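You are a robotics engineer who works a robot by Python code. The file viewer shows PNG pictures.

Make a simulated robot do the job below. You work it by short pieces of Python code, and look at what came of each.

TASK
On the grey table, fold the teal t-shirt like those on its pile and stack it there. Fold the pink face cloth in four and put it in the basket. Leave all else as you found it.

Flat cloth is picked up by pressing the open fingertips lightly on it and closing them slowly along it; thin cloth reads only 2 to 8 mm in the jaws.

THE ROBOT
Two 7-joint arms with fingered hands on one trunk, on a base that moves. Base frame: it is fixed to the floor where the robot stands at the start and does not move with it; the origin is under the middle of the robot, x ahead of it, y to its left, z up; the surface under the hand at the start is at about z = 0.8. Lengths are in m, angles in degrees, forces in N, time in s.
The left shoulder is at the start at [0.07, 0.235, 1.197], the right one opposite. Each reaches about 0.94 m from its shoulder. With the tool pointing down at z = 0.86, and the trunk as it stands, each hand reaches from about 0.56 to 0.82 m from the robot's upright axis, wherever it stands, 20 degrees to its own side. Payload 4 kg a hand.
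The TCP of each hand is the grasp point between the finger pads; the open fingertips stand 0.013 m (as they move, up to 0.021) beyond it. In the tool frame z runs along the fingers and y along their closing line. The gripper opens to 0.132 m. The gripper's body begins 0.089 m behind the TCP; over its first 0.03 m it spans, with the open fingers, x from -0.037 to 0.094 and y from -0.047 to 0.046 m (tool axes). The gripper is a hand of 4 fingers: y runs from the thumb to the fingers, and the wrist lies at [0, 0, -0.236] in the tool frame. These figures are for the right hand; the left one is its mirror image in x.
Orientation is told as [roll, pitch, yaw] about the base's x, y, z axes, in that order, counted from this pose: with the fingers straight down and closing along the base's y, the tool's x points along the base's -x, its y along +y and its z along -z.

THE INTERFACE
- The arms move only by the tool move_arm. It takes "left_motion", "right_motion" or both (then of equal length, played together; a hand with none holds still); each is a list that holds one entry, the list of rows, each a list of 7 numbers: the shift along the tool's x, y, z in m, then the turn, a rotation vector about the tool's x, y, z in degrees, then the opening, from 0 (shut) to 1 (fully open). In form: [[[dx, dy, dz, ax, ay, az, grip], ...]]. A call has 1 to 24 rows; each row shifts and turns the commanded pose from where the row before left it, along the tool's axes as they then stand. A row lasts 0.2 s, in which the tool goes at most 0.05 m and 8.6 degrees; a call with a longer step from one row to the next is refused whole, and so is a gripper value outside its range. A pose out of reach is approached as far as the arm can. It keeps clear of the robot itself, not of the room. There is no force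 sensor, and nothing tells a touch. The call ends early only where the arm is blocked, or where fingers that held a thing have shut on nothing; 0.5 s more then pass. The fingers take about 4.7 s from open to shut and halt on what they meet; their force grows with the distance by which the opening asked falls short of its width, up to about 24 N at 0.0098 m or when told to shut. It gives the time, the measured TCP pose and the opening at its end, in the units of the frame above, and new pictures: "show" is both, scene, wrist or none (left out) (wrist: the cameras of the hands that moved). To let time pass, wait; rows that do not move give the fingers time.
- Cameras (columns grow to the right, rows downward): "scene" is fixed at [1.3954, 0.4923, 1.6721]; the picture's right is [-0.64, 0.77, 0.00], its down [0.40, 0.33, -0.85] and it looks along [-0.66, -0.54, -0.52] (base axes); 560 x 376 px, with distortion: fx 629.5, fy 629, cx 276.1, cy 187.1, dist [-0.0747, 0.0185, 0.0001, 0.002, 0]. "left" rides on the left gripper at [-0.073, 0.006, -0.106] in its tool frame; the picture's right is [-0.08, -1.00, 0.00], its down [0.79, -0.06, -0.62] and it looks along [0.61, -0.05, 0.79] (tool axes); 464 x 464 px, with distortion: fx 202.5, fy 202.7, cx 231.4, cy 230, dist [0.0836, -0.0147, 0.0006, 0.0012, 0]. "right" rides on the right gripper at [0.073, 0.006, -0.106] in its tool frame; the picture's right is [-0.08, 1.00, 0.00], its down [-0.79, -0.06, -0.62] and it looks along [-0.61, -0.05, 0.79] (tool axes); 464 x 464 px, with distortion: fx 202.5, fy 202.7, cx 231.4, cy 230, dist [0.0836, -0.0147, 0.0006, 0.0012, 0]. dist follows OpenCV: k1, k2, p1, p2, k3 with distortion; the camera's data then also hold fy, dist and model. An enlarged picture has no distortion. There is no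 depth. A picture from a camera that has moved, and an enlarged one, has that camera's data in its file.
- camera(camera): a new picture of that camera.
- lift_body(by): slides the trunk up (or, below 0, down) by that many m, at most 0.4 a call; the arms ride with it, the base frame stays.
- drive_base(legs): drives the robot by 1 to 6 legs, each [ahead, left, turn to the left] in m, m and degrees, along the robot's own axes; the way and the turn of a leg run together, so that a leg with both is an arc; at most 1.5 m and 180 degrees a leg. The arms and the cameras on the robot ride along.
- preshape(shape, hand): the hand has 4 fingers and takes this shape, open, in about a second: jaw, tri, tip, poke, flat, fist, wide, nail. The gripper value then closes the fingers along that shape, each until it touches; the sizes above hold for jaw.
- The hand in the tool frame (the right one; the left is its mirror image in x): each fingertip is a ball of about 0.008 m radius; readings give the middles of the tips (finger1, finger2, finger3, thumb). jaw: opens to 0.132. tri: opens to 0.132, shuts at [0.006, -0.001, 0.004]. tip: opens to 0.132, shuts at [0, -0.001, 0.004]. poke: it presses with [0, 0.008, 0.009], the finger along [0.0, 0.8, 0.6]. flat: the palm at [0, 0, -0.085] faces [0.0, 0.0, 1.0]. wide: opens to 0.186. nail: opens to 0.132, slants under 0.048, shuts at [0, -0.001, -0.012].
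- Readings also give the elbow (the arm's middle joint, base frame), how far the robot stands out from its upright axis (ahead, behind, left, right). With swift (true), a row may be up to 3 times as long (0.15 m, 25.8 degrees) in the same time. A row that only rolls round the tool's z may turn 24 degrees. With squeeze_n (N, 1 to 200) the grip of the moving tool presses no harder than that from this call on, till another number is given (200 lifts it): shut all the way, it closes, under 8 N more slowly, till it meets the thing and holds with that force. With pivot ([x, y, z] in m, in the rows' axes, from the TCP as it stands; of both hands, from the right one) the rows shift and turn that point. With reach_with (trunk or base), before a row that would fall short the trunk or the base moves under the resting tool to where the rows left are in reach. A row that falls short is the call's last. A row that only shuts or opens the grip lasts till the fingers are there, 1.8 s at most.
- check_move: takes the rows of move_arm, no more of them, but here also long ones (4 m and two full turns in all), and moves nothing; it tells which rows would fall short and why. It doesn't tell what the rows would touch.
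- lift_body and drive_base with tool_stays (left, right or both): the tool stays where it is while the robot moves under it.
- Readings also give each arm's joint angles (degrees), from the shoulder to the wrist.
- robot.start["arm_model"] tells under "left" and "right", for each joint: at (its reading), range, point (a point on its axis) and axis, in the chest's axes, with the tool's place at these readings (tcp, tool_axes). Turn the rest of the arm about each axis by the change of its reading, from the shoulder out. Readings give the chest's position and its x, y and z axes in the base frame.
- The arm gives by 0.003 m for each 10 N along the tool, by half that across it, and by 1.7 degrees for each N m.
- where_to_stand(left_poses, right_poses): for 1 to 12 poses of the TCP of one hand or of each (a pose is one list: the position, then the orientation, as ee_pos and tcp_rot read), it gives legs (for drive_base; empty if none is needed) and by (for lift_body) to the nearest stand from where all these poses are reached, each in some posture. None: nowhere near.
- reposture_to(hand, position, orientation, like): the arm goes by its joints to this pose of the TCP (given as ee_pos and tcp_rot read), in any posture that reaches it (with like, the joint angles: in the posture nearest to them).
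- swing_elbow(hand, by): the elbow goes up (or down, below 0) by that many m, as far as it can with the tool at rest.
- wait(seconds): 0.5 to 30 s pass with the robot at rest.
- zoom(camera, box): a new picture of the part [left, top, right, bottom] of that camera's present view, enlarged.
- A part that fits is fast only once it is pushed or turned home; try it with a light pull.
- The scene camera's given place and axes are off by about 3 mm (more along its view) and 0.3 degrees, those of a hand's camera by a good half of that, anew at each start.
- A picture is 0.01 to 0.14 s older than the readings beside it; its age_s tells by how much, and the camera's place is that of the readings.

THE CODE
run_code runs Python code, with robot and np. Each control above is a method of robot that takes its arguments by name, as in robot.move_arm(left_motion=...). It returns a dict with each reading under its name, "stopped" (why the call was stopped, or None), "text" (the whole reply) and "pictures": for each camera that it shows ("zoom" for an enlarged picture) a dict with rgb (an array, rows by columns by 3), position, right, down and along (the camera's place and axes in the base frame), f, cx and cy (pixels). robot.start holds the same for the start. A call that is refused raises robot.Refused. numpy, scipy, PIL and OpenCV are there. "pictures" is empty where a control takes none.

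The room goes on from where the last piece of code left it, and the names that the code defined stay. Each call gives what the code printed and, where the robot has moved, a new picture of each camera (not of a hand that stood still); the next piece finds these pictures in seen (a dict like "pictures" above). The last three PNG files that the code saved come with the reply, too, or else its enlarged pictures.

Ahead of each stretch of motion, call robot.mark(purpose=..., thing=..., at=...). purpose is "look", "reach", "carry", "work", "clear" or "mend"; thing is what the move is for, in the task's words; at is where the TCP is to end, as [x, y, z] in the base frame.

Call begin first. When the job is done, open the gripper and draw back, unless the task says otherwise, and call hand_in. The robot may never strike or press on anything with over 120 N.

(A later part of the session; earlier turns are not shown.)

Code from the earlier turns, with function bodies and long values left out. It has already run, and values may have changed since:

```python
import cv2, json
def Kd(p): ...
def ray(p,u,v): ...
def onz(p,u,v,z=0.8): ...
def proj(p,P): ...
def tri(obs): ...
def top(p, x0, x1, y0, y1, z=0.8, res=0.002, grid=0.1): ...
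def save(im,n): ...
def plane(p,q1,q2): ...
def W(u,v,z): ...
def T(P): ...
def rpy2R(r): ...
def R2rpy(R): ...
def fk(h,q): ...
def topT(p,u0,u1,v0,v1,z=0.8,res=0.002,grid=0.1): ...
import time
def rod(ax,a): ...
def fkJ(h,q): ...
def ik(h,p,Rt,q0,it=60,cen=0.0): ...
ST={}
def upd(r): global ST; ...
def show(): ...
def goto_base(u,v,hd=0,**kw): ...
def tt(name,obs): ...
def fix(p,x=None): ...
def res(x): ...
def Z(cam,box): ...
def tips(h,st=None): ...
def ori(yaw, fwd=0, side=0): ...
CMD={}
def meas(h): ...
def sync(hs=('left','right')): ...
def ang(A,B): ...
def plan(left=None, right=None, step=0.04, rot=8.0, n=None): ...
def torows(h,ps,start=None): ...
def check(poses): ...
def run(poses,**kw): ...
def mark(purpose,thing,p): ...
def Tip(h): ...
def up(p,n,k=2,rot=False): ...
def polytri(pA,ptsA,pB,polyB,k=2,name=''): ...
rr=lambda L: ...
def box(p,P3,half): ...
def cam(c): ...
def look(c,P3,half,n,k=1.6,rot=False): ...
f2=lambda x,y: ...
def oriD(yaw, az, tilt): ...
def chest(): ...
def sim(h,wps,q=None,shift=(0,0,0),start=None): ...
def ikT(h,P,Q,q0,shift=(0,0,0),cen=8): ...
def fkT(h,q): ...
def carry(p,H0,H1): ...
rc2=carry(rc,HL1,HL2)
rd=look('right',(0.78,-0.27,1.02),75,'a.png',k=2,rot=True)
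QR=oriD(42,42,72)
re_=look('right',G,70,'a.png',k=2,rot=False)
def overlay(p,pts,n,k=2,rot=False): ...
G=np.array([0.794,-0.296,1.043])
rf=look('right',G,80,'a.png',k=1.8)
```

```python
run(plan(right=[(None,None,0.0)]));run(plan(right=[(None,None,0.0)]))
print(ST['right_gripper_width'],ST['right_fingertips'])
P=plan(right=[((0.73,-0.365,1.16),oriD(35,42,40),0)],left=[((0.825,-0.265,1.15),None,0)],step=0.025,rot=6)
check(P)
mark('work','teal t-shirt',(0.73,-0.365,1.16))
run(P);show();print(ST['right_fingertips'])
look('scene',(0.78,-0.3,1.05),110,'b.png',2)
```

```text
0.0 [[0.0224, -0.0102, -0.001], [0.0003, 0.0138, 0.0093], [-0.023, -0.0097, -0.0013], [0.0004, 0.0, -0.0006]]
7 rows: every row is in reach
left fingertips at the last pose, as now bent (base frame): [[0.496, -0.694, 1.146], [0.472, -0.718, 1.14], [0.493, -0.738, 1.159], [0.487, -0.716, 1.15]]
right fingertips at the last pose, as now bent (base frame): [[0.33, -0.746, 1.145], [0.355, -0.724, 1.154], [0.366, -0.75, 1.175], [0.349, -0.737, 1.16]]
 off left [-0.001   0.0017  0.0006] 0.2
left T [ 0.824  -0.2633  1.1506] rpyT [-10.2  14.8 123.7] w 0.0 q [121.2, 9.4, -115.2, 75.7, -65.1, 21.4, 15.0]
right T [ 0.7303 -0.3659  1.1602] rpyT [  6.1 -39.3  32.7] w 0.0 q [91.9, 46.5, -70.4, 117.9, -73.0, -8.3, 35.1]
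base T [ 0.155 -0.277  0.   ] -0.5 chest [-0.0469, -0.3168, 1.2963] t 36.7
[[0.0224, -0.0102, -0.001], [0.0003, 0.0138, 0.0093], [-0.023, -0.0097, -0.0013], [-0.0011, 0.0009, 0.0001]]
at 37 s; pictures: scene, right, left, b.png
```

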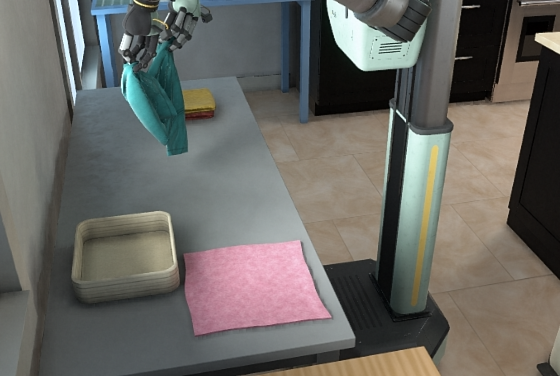

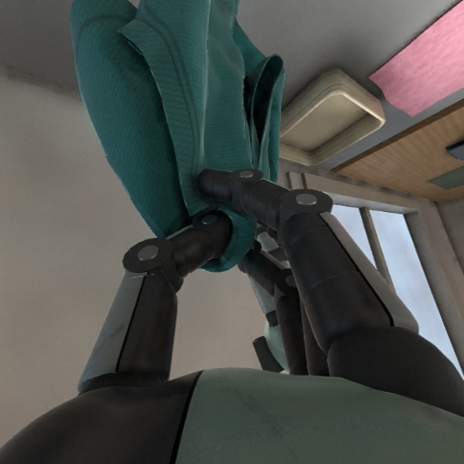

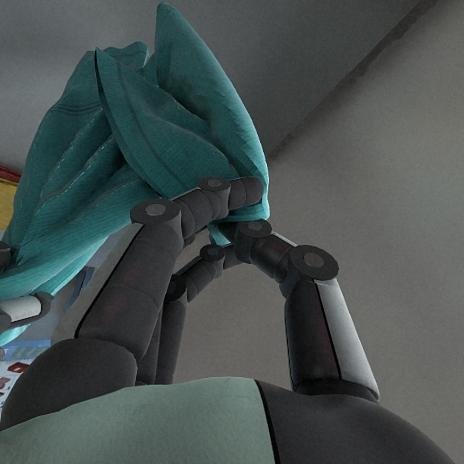

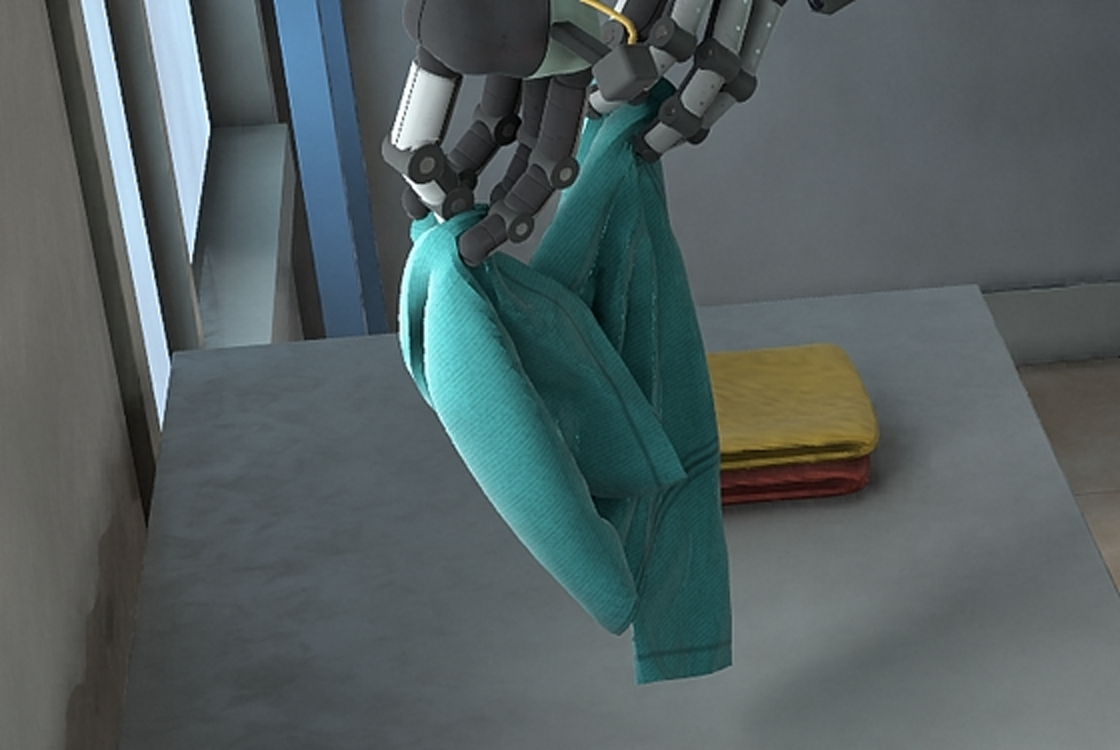

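```python
QL=oriD(120,-60,60)
P=plan(right=[((0.73,-0.40,1.22),oriD(-15,42,38),0),((0.75,-0.42,1.29),ori(-68,32,25),0)],left=[((0.82,-0.20,1.17),oriD(122,-50,30),0.5),((0.70,-0.19,1.10),QL,0.5)],step=0.03,rot=7)
check(P)
sim('left',[((0.82,-0.20,1.17),oriD(122,-50,30)),((0.70,-0.19,1.10),QL)])
sim('right',[((0.73,-0.40,1.22),oriD(-15,42,38)),((0.75,-0.42,1.29),ori(-68,32,25))])
```

```text
16 rows: every row is in reach
left fingertips at the last pose, as now bent (base frame): [[0.444, -0.569, 1.081], [0.418, -0.585, 1.096], [0.441, -0.591, 1.121], [0.435, -0.581, 1.1]]
right fingertips at the last pose, as now bent (base frame): [[0.328, -0.769, 1.288], [0.347, -0.798, 1.291], [0.318, -0.813, 1.281], [0.333, -0.794, 1.291]]
left [ 0.82 -0.2   1.17] [ 117.   32. -106.   89.  -58.   17.    7.] err 0.0 0.0 elbow [0.51 0.12 1.43]
left [ 0.7  -0.19  1.1 ] [ 86.  68. -93. 125. -26.  -1.  -6.] err 0.0 0.0 elbow [0.39 0.27 1.28]
right [ 0.73 -0.4   1.22] [113.  51. -87. 115. -67.   6.  85.] err 0.0 0.0 elbow [ 0.44 -0.76  1.39]
right [ 0.75 -0.42  1.29] [125.  48. -92. 107. -70.  13. 135.] err 0.0 0.0 elbow [ 0.43 -0.75  1.44]
at 38 s; pictures: scene
```

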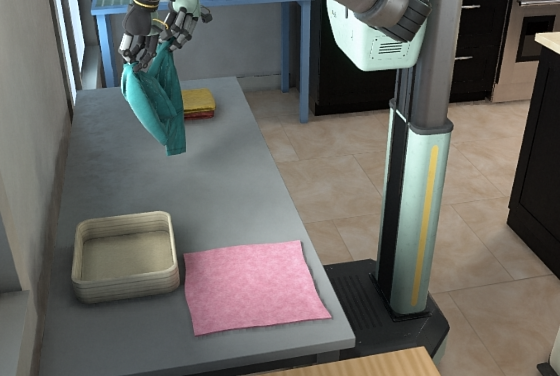

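```python
mark('work','teal t-shirt',(0.75,-0.42,1.29))
run(plan(left=[(None,None,0.35)]))
P=plan(right=[((0.73,-0.40,1.22),oriD(-15,42,38),0),((0.75,-0.42,1.29),ori(-68,32,25),0)],left=[((0.82,-0.20,1.17),oriD(122,-50,30),0.5),((0.70,-0.19,1.10),QL,0.5)],step=0.03,rot=7)
run(P);show();print(ST['right_fingertips'])
s3=look('scene',(0.75,-0.42,1.03),140,'b.png',2);l3=look('left',(0.75,-0.42,1.08),130,'a.png',2,rot=True)
```

```text
off left [-0.0011  0.0017  0.0008] 0.3
left T [ 0.6986 -0.1892  1.1007] rpyT [1.000e-01 5.980e+01 1.203e+02] w 0.065 q [101.7, 67.2, -111.9, 126.1, -18.6, -0.3, -3.3]
right T [ 0.75   -0.4198  1.2898] rpyT [ 36.9   8.9 -65. ] w 0.0 q [124.1, 47.5, -90.9, 107.0, -71.1, 12.4, 135.5]
base T [ 0.155 -0.277  0.   ] -0.5 chest [-0.0472, -0.3152, 1.2972] t 44.0
[[0.0224, -0.0102, -0.001], [0.0, 0.015, 0.0086], [-0.0231, -0.0116, -0.0012], [-0.0003, 0.003, -0.0008]]
at 45 s; pictures: scene, right, left, b.png, a.png
```

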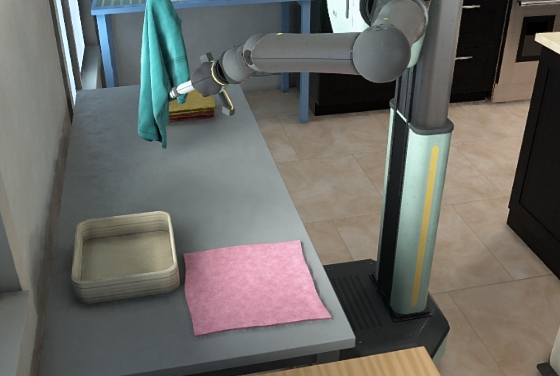

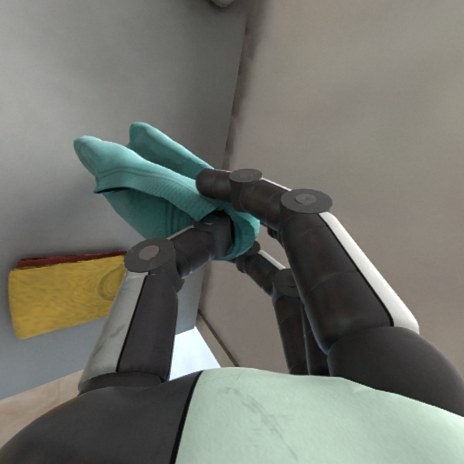

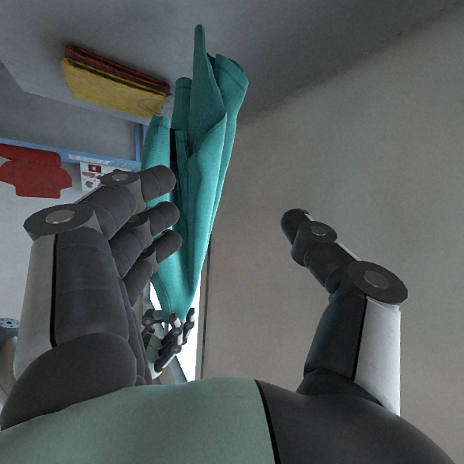

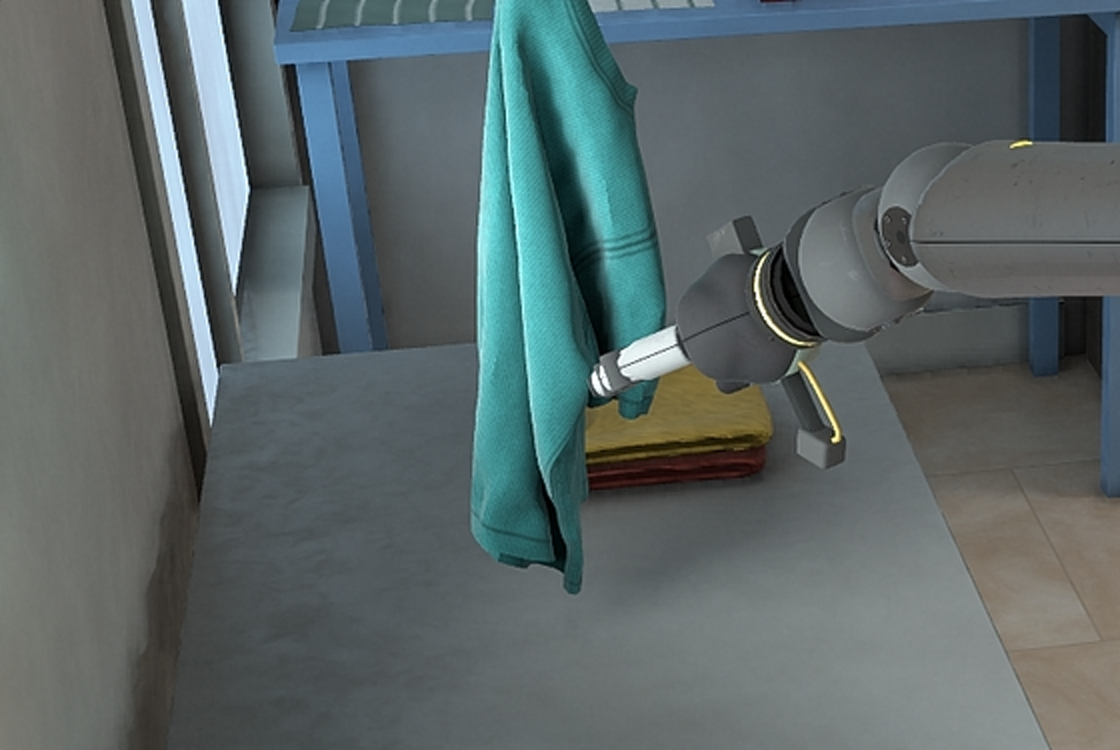

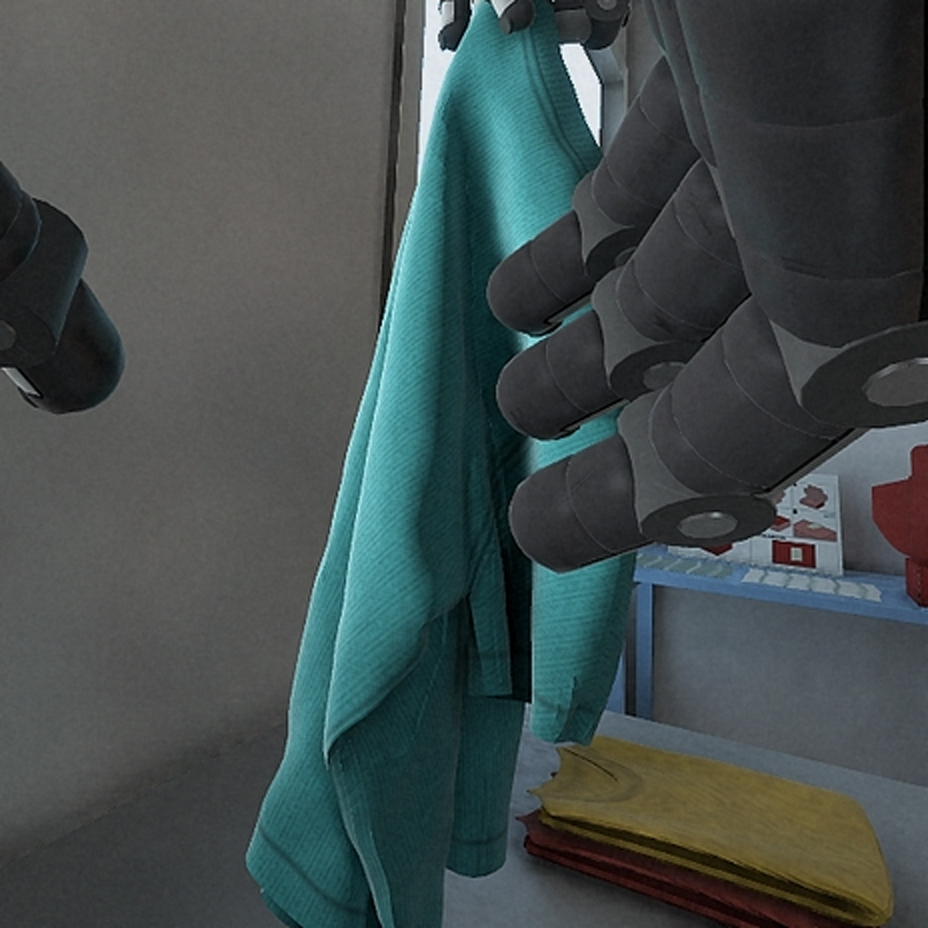

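```python
s4=Z('scene',[130,0,250,120]);up(s4,'a.png',2)
r4=Z('right',[60,110,220,270]);up(r4,'b.png',2)
l4=Z('left',[100,90,240,330]);up(l4,'c.png',2,rot=True)
print(s4['rgb'].shape,l4['rgb'].shape)
```

```text
(375, 560, 3) (464, 464, 3)
at 46 s; pictures: a.png, b.png, c.png
```

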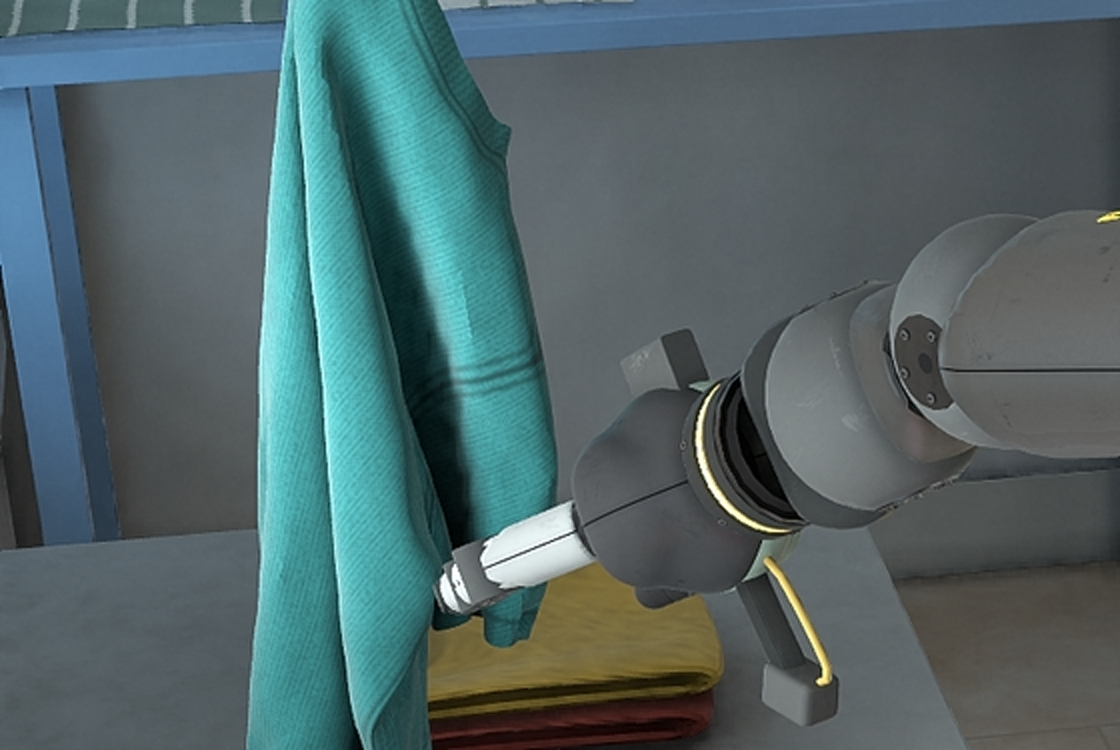

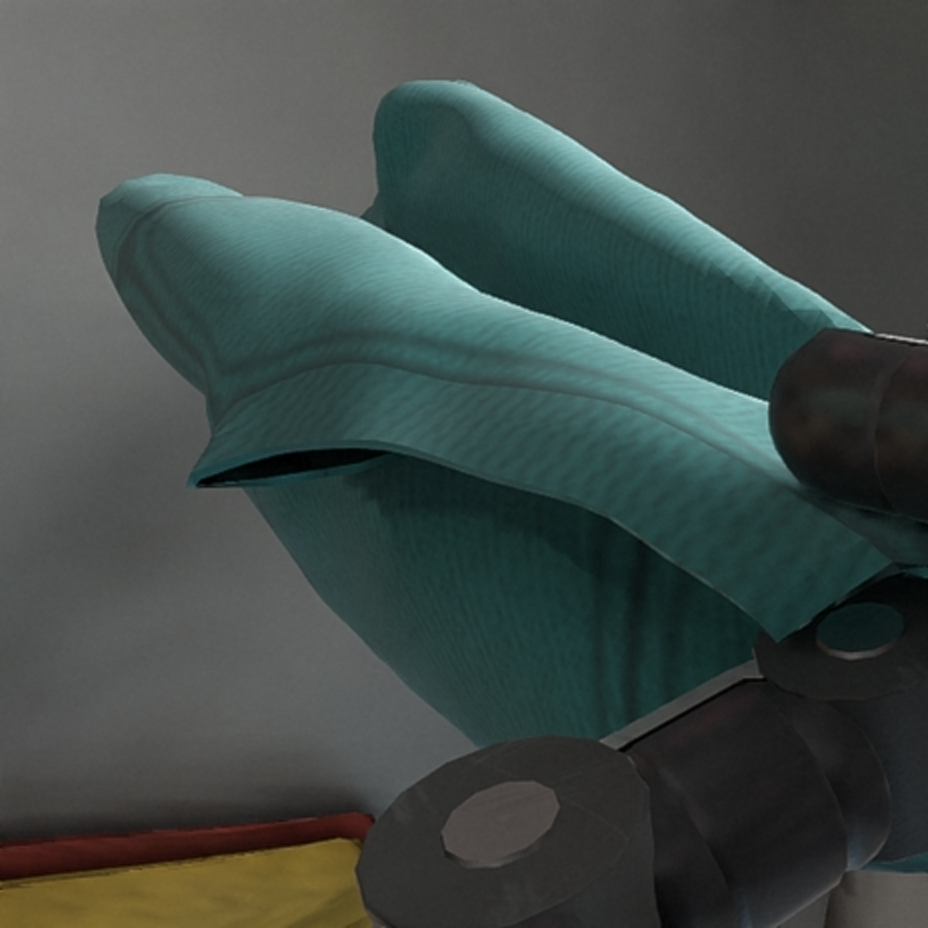

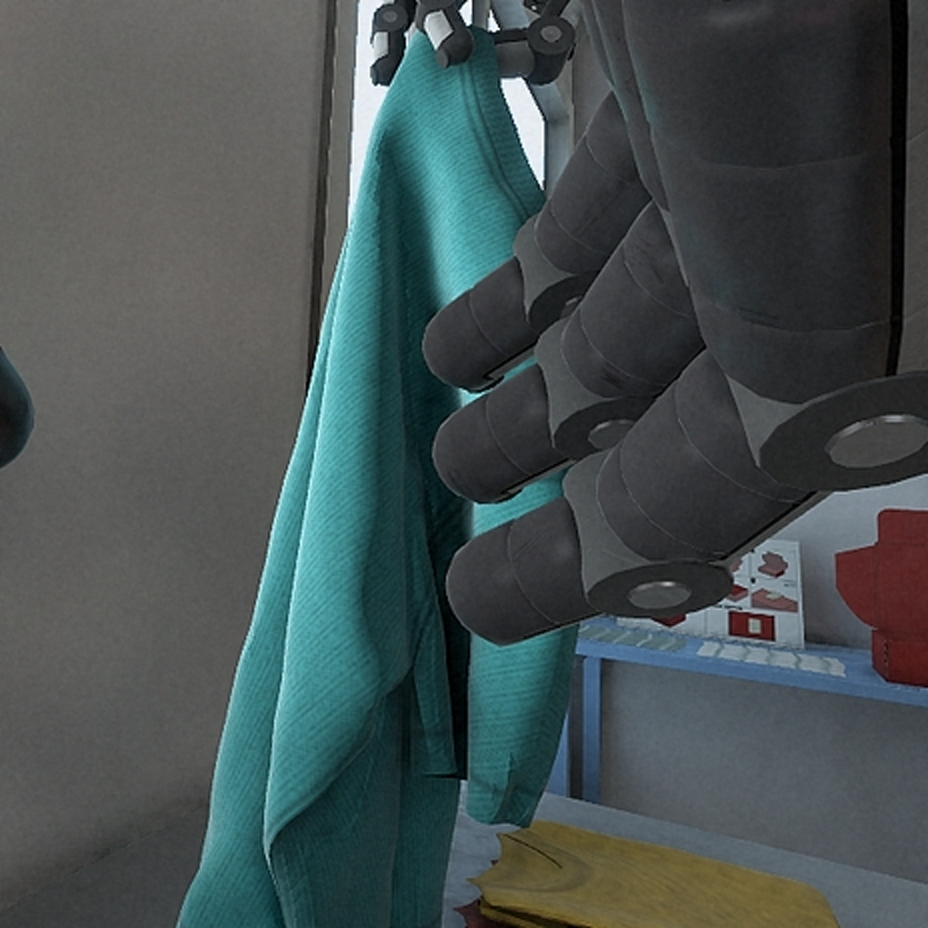

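```python
NT=tt('necktip',[(s4,511/2,128/2),(r4,190/2,485/2)])
CJ=tt('collar',[(s4,505/2,168/2),(r4,212/2,412/2)])
SP=tt('shpt',[(s4,542/2,360/2),(r4,118/2,275/2)])
polytri(s4,[(520,365),(490,372),(455,374)],r4,[(118,275),(130,225),(180,200),(240,196)],name='armhole')
polytri(s4,[(480,145),(450,100),(425,50)],r4,[(212,412),(290,355),(380,340),(500,360),(620,390),(720,440)],name='collar')
HR3=meas('right')
```

```text
necktip [ 0.6859 -0.4278  1.2074] [0.0006, 0.0006]
collar [ 0.69   -0.4205  1.1924] [0.001, 0.001]
shpt [ 0.6821 -0.4093  1.1098] [0.0005, 0.0005]
armhole (520, 365) [ 0.6933 -0.3936  1.1137] 0.0
armhole (490, 372) [ 0.7034 -0.3919  1.1118] 0.0032
armhole (455, 374) [ 0.711  -0.3925  1.1109] 0.0107
collar (480, 145) [ 0.7014 -0.4083  1.2066] 0.0
collar (450, 100) [ 0.7125 -0.4051  1.2273] 0.0
collar (425, 50) [ 0.7211 -0.4046  1.249 ] 0.0001
at 46 s; pictures: none, as the robot has not moved
```

```python
Dz=rod([0,0,1],np.radians(-20));pR=np.array([0.84,-0.27,1.27]);RR4=Dz@CMD['right'][1]
G0=SP+(CJ-SP)*0.3;G4=pR+Dz@(G0-HR3[0]);print(G4)
QL=oriD(168,-12,68);pre=G4-0.07*QL[:,2];print(pre)
sim('left',[(pre,QL),(G4,QL),((0.85,-0.10,1.27),ori(90,40,-25))]);sim('right',[(pR,RR4)])
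P=plan(left=[(pre,QL,0.4)],right=[(pR,RR4,0)],step=0.017,rot=6);check(P)
```

```text
[ 0.78079426 -0.24093757  1.11478907]
[ 0.71730967 -0.22744351  1.14101153]
left [ 0.72 -0.23  1.14] [ 117.   18. -117.  135.  -80.  -59.  112.] err 0.0 0.0 elbow [0.54 0.04 1.44]
left [ 0.78 -0.24  1.11] [ 106.   28. -113.  123.  -51.  -63.   70.] err 0.0 0.0 elbow [0.54 0.09 1.37]
left [ 0.85 -0.1   1.27] [117.  47. -94.  94. -64.   4. -36.] err 0.0 0.0 elbow [0.46 0.19 1.41]
right [ 0.84 -0.27  1.27] [120.  14. -95.  81. -73.  -1. 157.] err 0.0 0.0 elbow [ 0.52 -0.57  1.47]
11 rows: every row is in reach
left fingertips at the last pose, as now bent (base frame): [[0.391, -0.642, 1.118], [0.397, -0.649, 1.14], [0.402, -0.656, 1.161], [0.458, -0.595, 1.14]]
right fingertips at the last pose, as now bent (base frame): [[0.5, -0.707, 1.268], [0.509, -0.741, 1.271], [0.475, -0.745, 1.26], [0.497, -0.733, 1.271]]
at 46 s; pictures: scene
```

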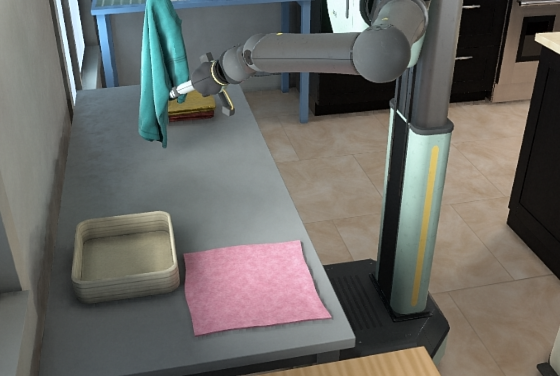

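```python
QL=oriD(160,-20,65);pre=G4-0.07*QL[:,2]
P=plan(left=[(pre,QL,0.4)],right=[(pR,RR4,0)],step=0.017,rot=6)
mark('reach','teal t-shirt',pre)
run(P);show()
time.sleep(1.0)
l5=look('left',G4,80,'a.png',2);r5=Z('right',[60,110,220,270]);up(r5,'b.png',2);s5=look('scene',G4,70,'c.png',2)
```

```text
left T [ 0.72   -0.2179  1.1447] rpyT [ -0.2  65.2 159.9] w 0.0532 q [109.5, 41.3, -108.5, 137.5, -51.3, -56.3, 63.0]
right T [ 0.8402 -0.2709  1.2688] rpyT [ 36.9   9.  -85. ] w 0.0 q [120.8, 14.1, -95.3, 81.5, -72.7, -0.6, 157.7]
base T [ 0.156 -0.277  0.   ] -0.5 chest [-0.0463, -0.3152, 1.2975] t 49.5
at 51 s; pictures: scene, right, left, a.png, b.png, c.png
```

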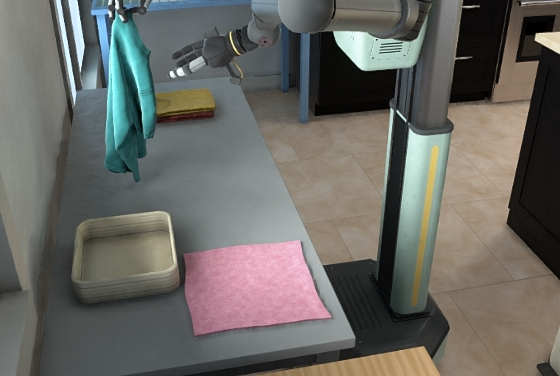

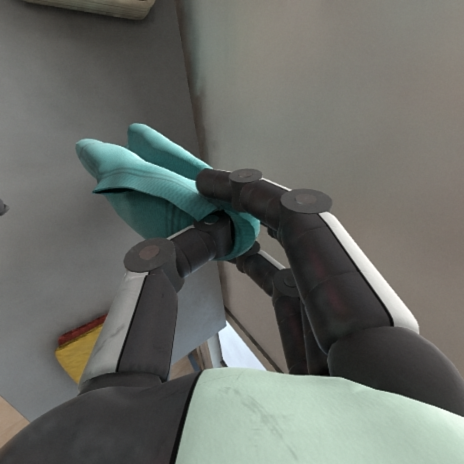

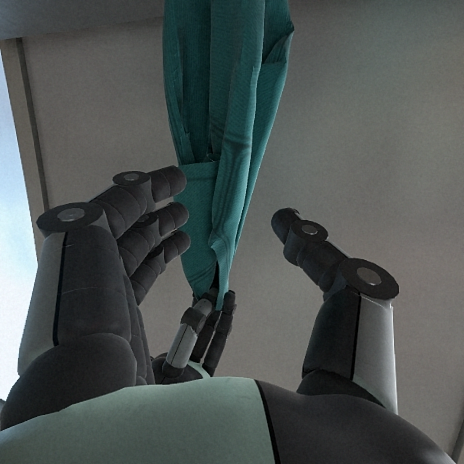

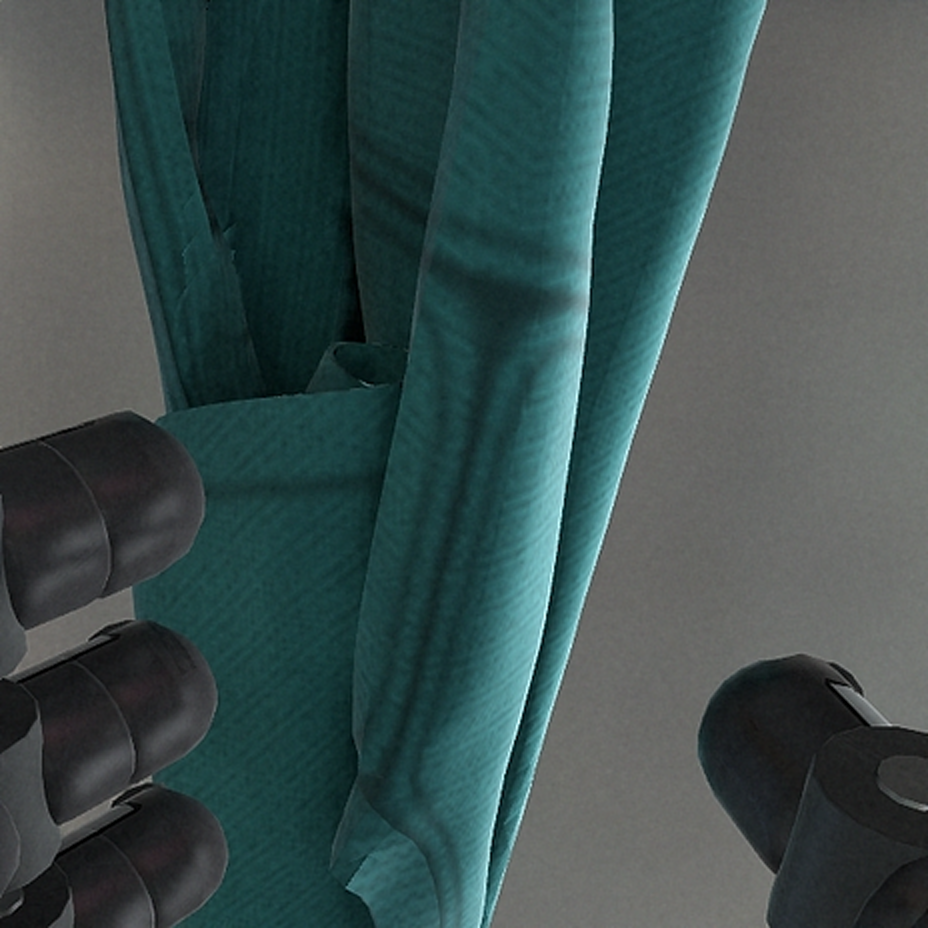

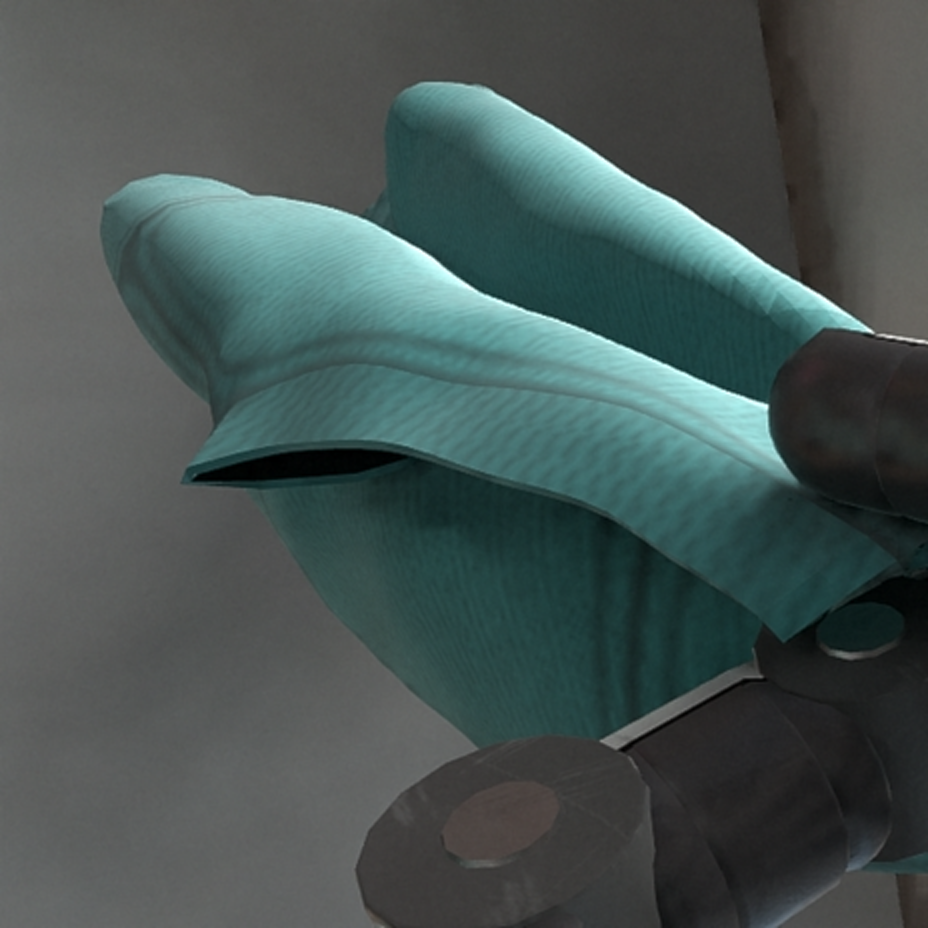

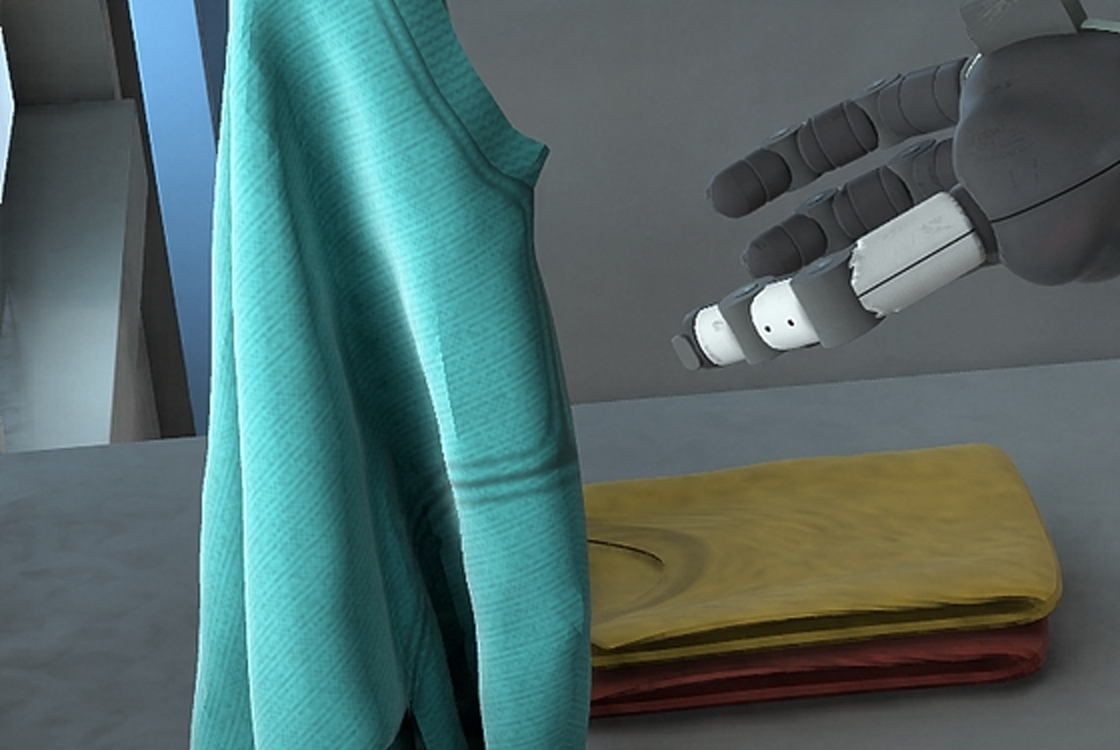

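```python
SP=tt('shpt',[(s5,566/2,455/2),(l5,500/2,305/2),(r5,122/2,275/2)])
CJ=tt('collar',[(s5,533/2,188/2),(l5,372/2,795/2),(r5,212/2,412/2)])
G5=SP+(CJ-SP)*0.33+0.016*QL[:,2]+np.array([0.003,0.004,0]);print(G5,(QL.T@(G5-meas('left')[0])).round(4))
mark('reach','teal t-shirt',G5)
run(plan(left=[(G5-0.04*QL[:,2],QL,0.34),(G5,QL,0.34)],step=[0.012,0.012]))
l6=look('left',G5,80,'a.png',1.8);s6=look('scene',G5,47,'c.png',1.8)
```

```text
shpt [ 0.7819 -0.2372  1.0923] [0.0012, 0.0006, 0.0011]
collar [ 0.7832 -0.2525  1.1723] [0.0014, 0.0024, 0.0026]
[ 0.79894245 -0.243208    1.11192602] [ 0.0053 -0.0033  0.0889]
at 54 s; pictures: scene, left, a.png, c.png
```

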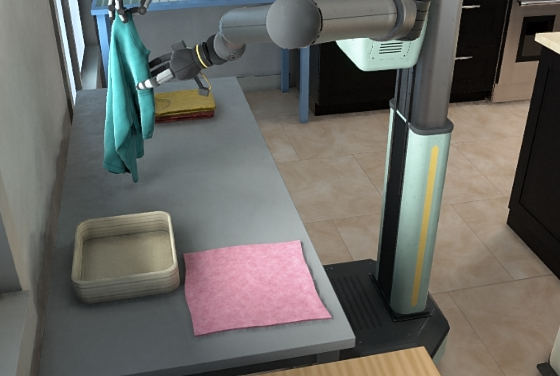

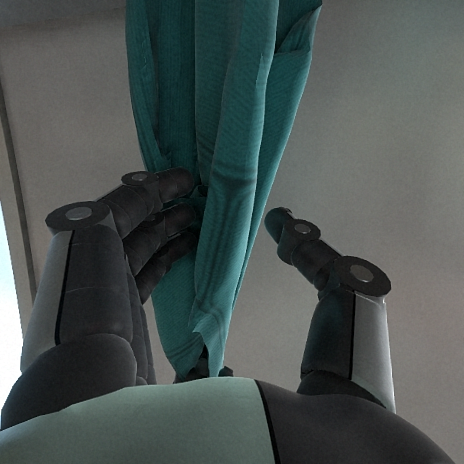

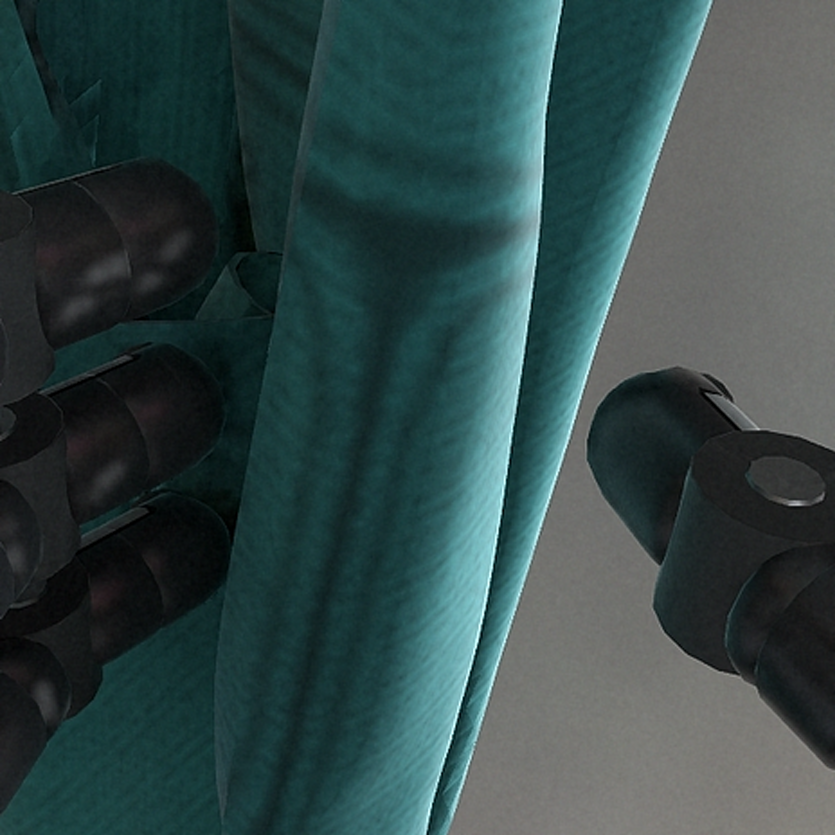

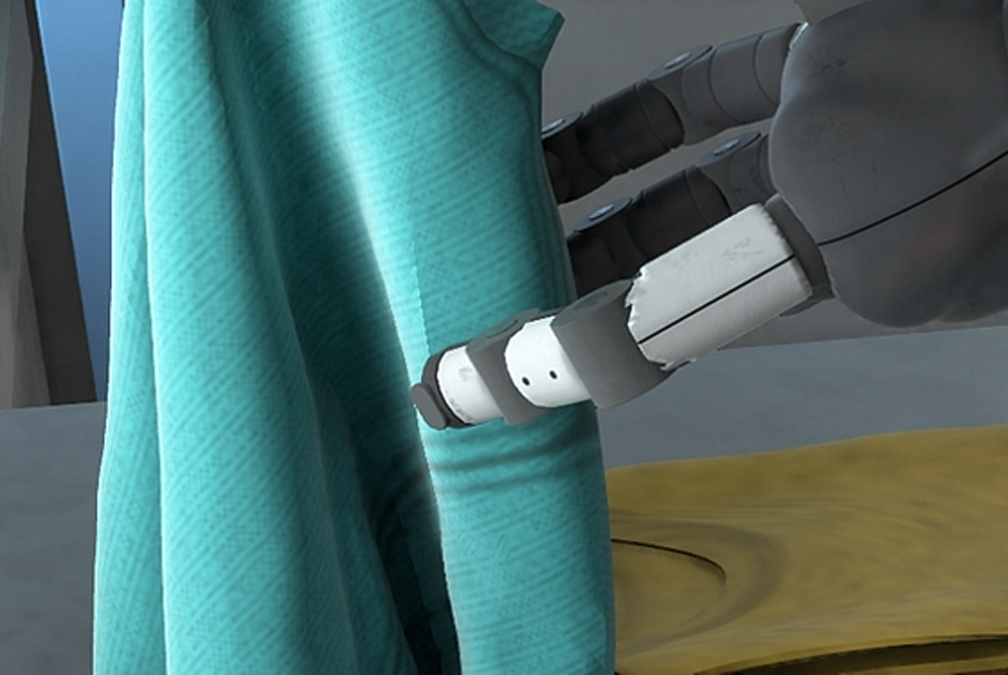

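```python
run(plan(left=[(None,None,0.0)]));run(plan(left=[(None,None,0.0)]))
print(ST['left_gripper_width'],ST['left_fingertips'])
HLo=ori(95,42,-28);HRo=ori(-85,42,28)
P=plan(left=[((0.88,-0.245,1.265),HLo,0)],right=[((0.88,-0.435,1.27),HRo,0)],step=0.018,rot=6)
check(P)
mark('work','teal t-shirt',(0.88,-0.245,1.265))
run(P);show();print(ST['left_fingertips'],ST['right_fingertips'])
s7=look('scene',(0.88,-0.34,1.05),150,'c.png',2)
```

```text
0.0 [[-0.024, -0.0072, -0.0009], [0.0008, 0.0164, 0.0095], [0.0231, -0.0052, 0.0022], [0.0001, 0.0033, 0.0013]]
11 rows: every row is in reach
left fingertips at the last pose, as now bent (base frame): [[0.56, -0.72, 1.262], [0.531, -0.735, 1.25], [0.531, -0.752, 1.277], [0.538, -0.733, 1.263]]
right fingertips at the last pose, as now bent (base frame): [[0.427, -0.861, 1.271], [0.439, -0.894, 1.273], [0.408, -0.9, 1.256], [0.425, -0.887, 1.272]]
 off left [-0.0024 -0.0045  0.0015] 0.6
left T [ 0.8776 -0.2495  1.2665] rpyT [-40.4  24.3  85.6] w 0.0 q [127.0, 26.4, -112.7, 89.8, -46.3, 4.9, -13.3]
right T [ 0.8798 -0.4343  1.2704] rpyT [ 43.3  18.7 -77.5] w 0.0 q [115.6, 42.2, -94.5, 89.1, -58.2, 4.2, 137.5]
base T [ 0.156 -0.277  0.   ] -0.5 chest [-0.0474, -0.3176, 1.2982] t 60.7
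[[-0.024, -0.0072, -0.0009], [0.0004, 0.0172, 0.0084], [0.0235, -0.0008, 0.0042], [0.0005, 0.004, -0.0002]] [[0.0232, -0.0085, 0.0004], [0.0006, 0.0152, 0.0097], [-0.0231, -0.0116, -0.0012], [-0.0003, 0.003, -0.0008]]
at 61 s; pictures: scene, right, left, c.png
```

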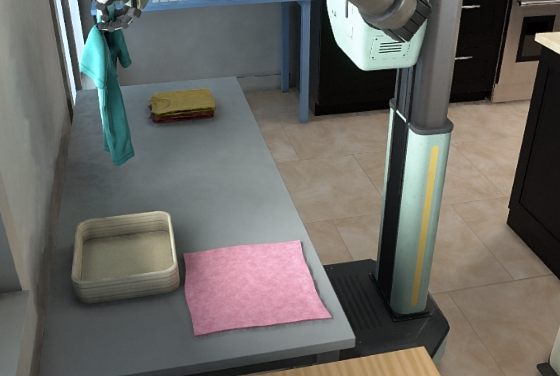

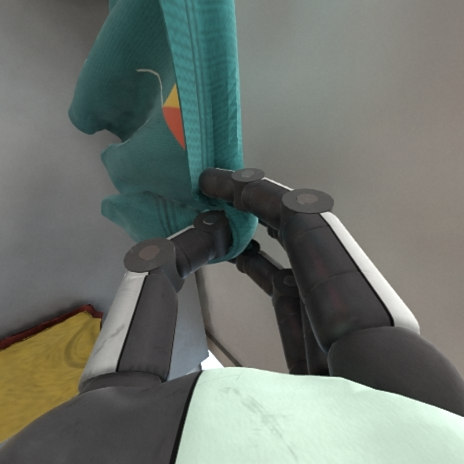

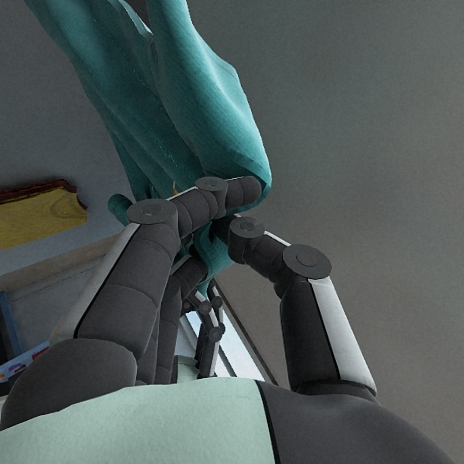

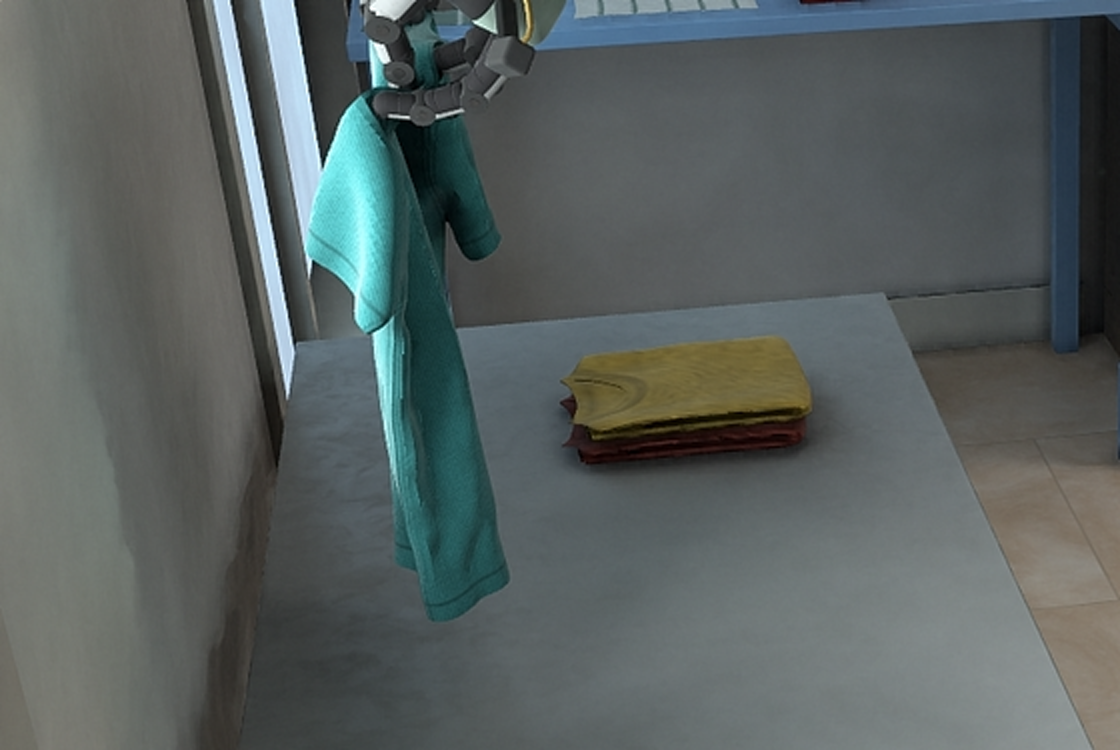

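```python
r7=Z('right',[40,0,280,270]);up(r7,'a.png',2);l7=Z('left',[0,0,280,280]);up(l7,'b.png',2);s7=Z('scene',[70,0,170,175]);up(s7,'c.png',2.4)
```

```text
at 63 s; pictures: a.png, b.png, c.png
```

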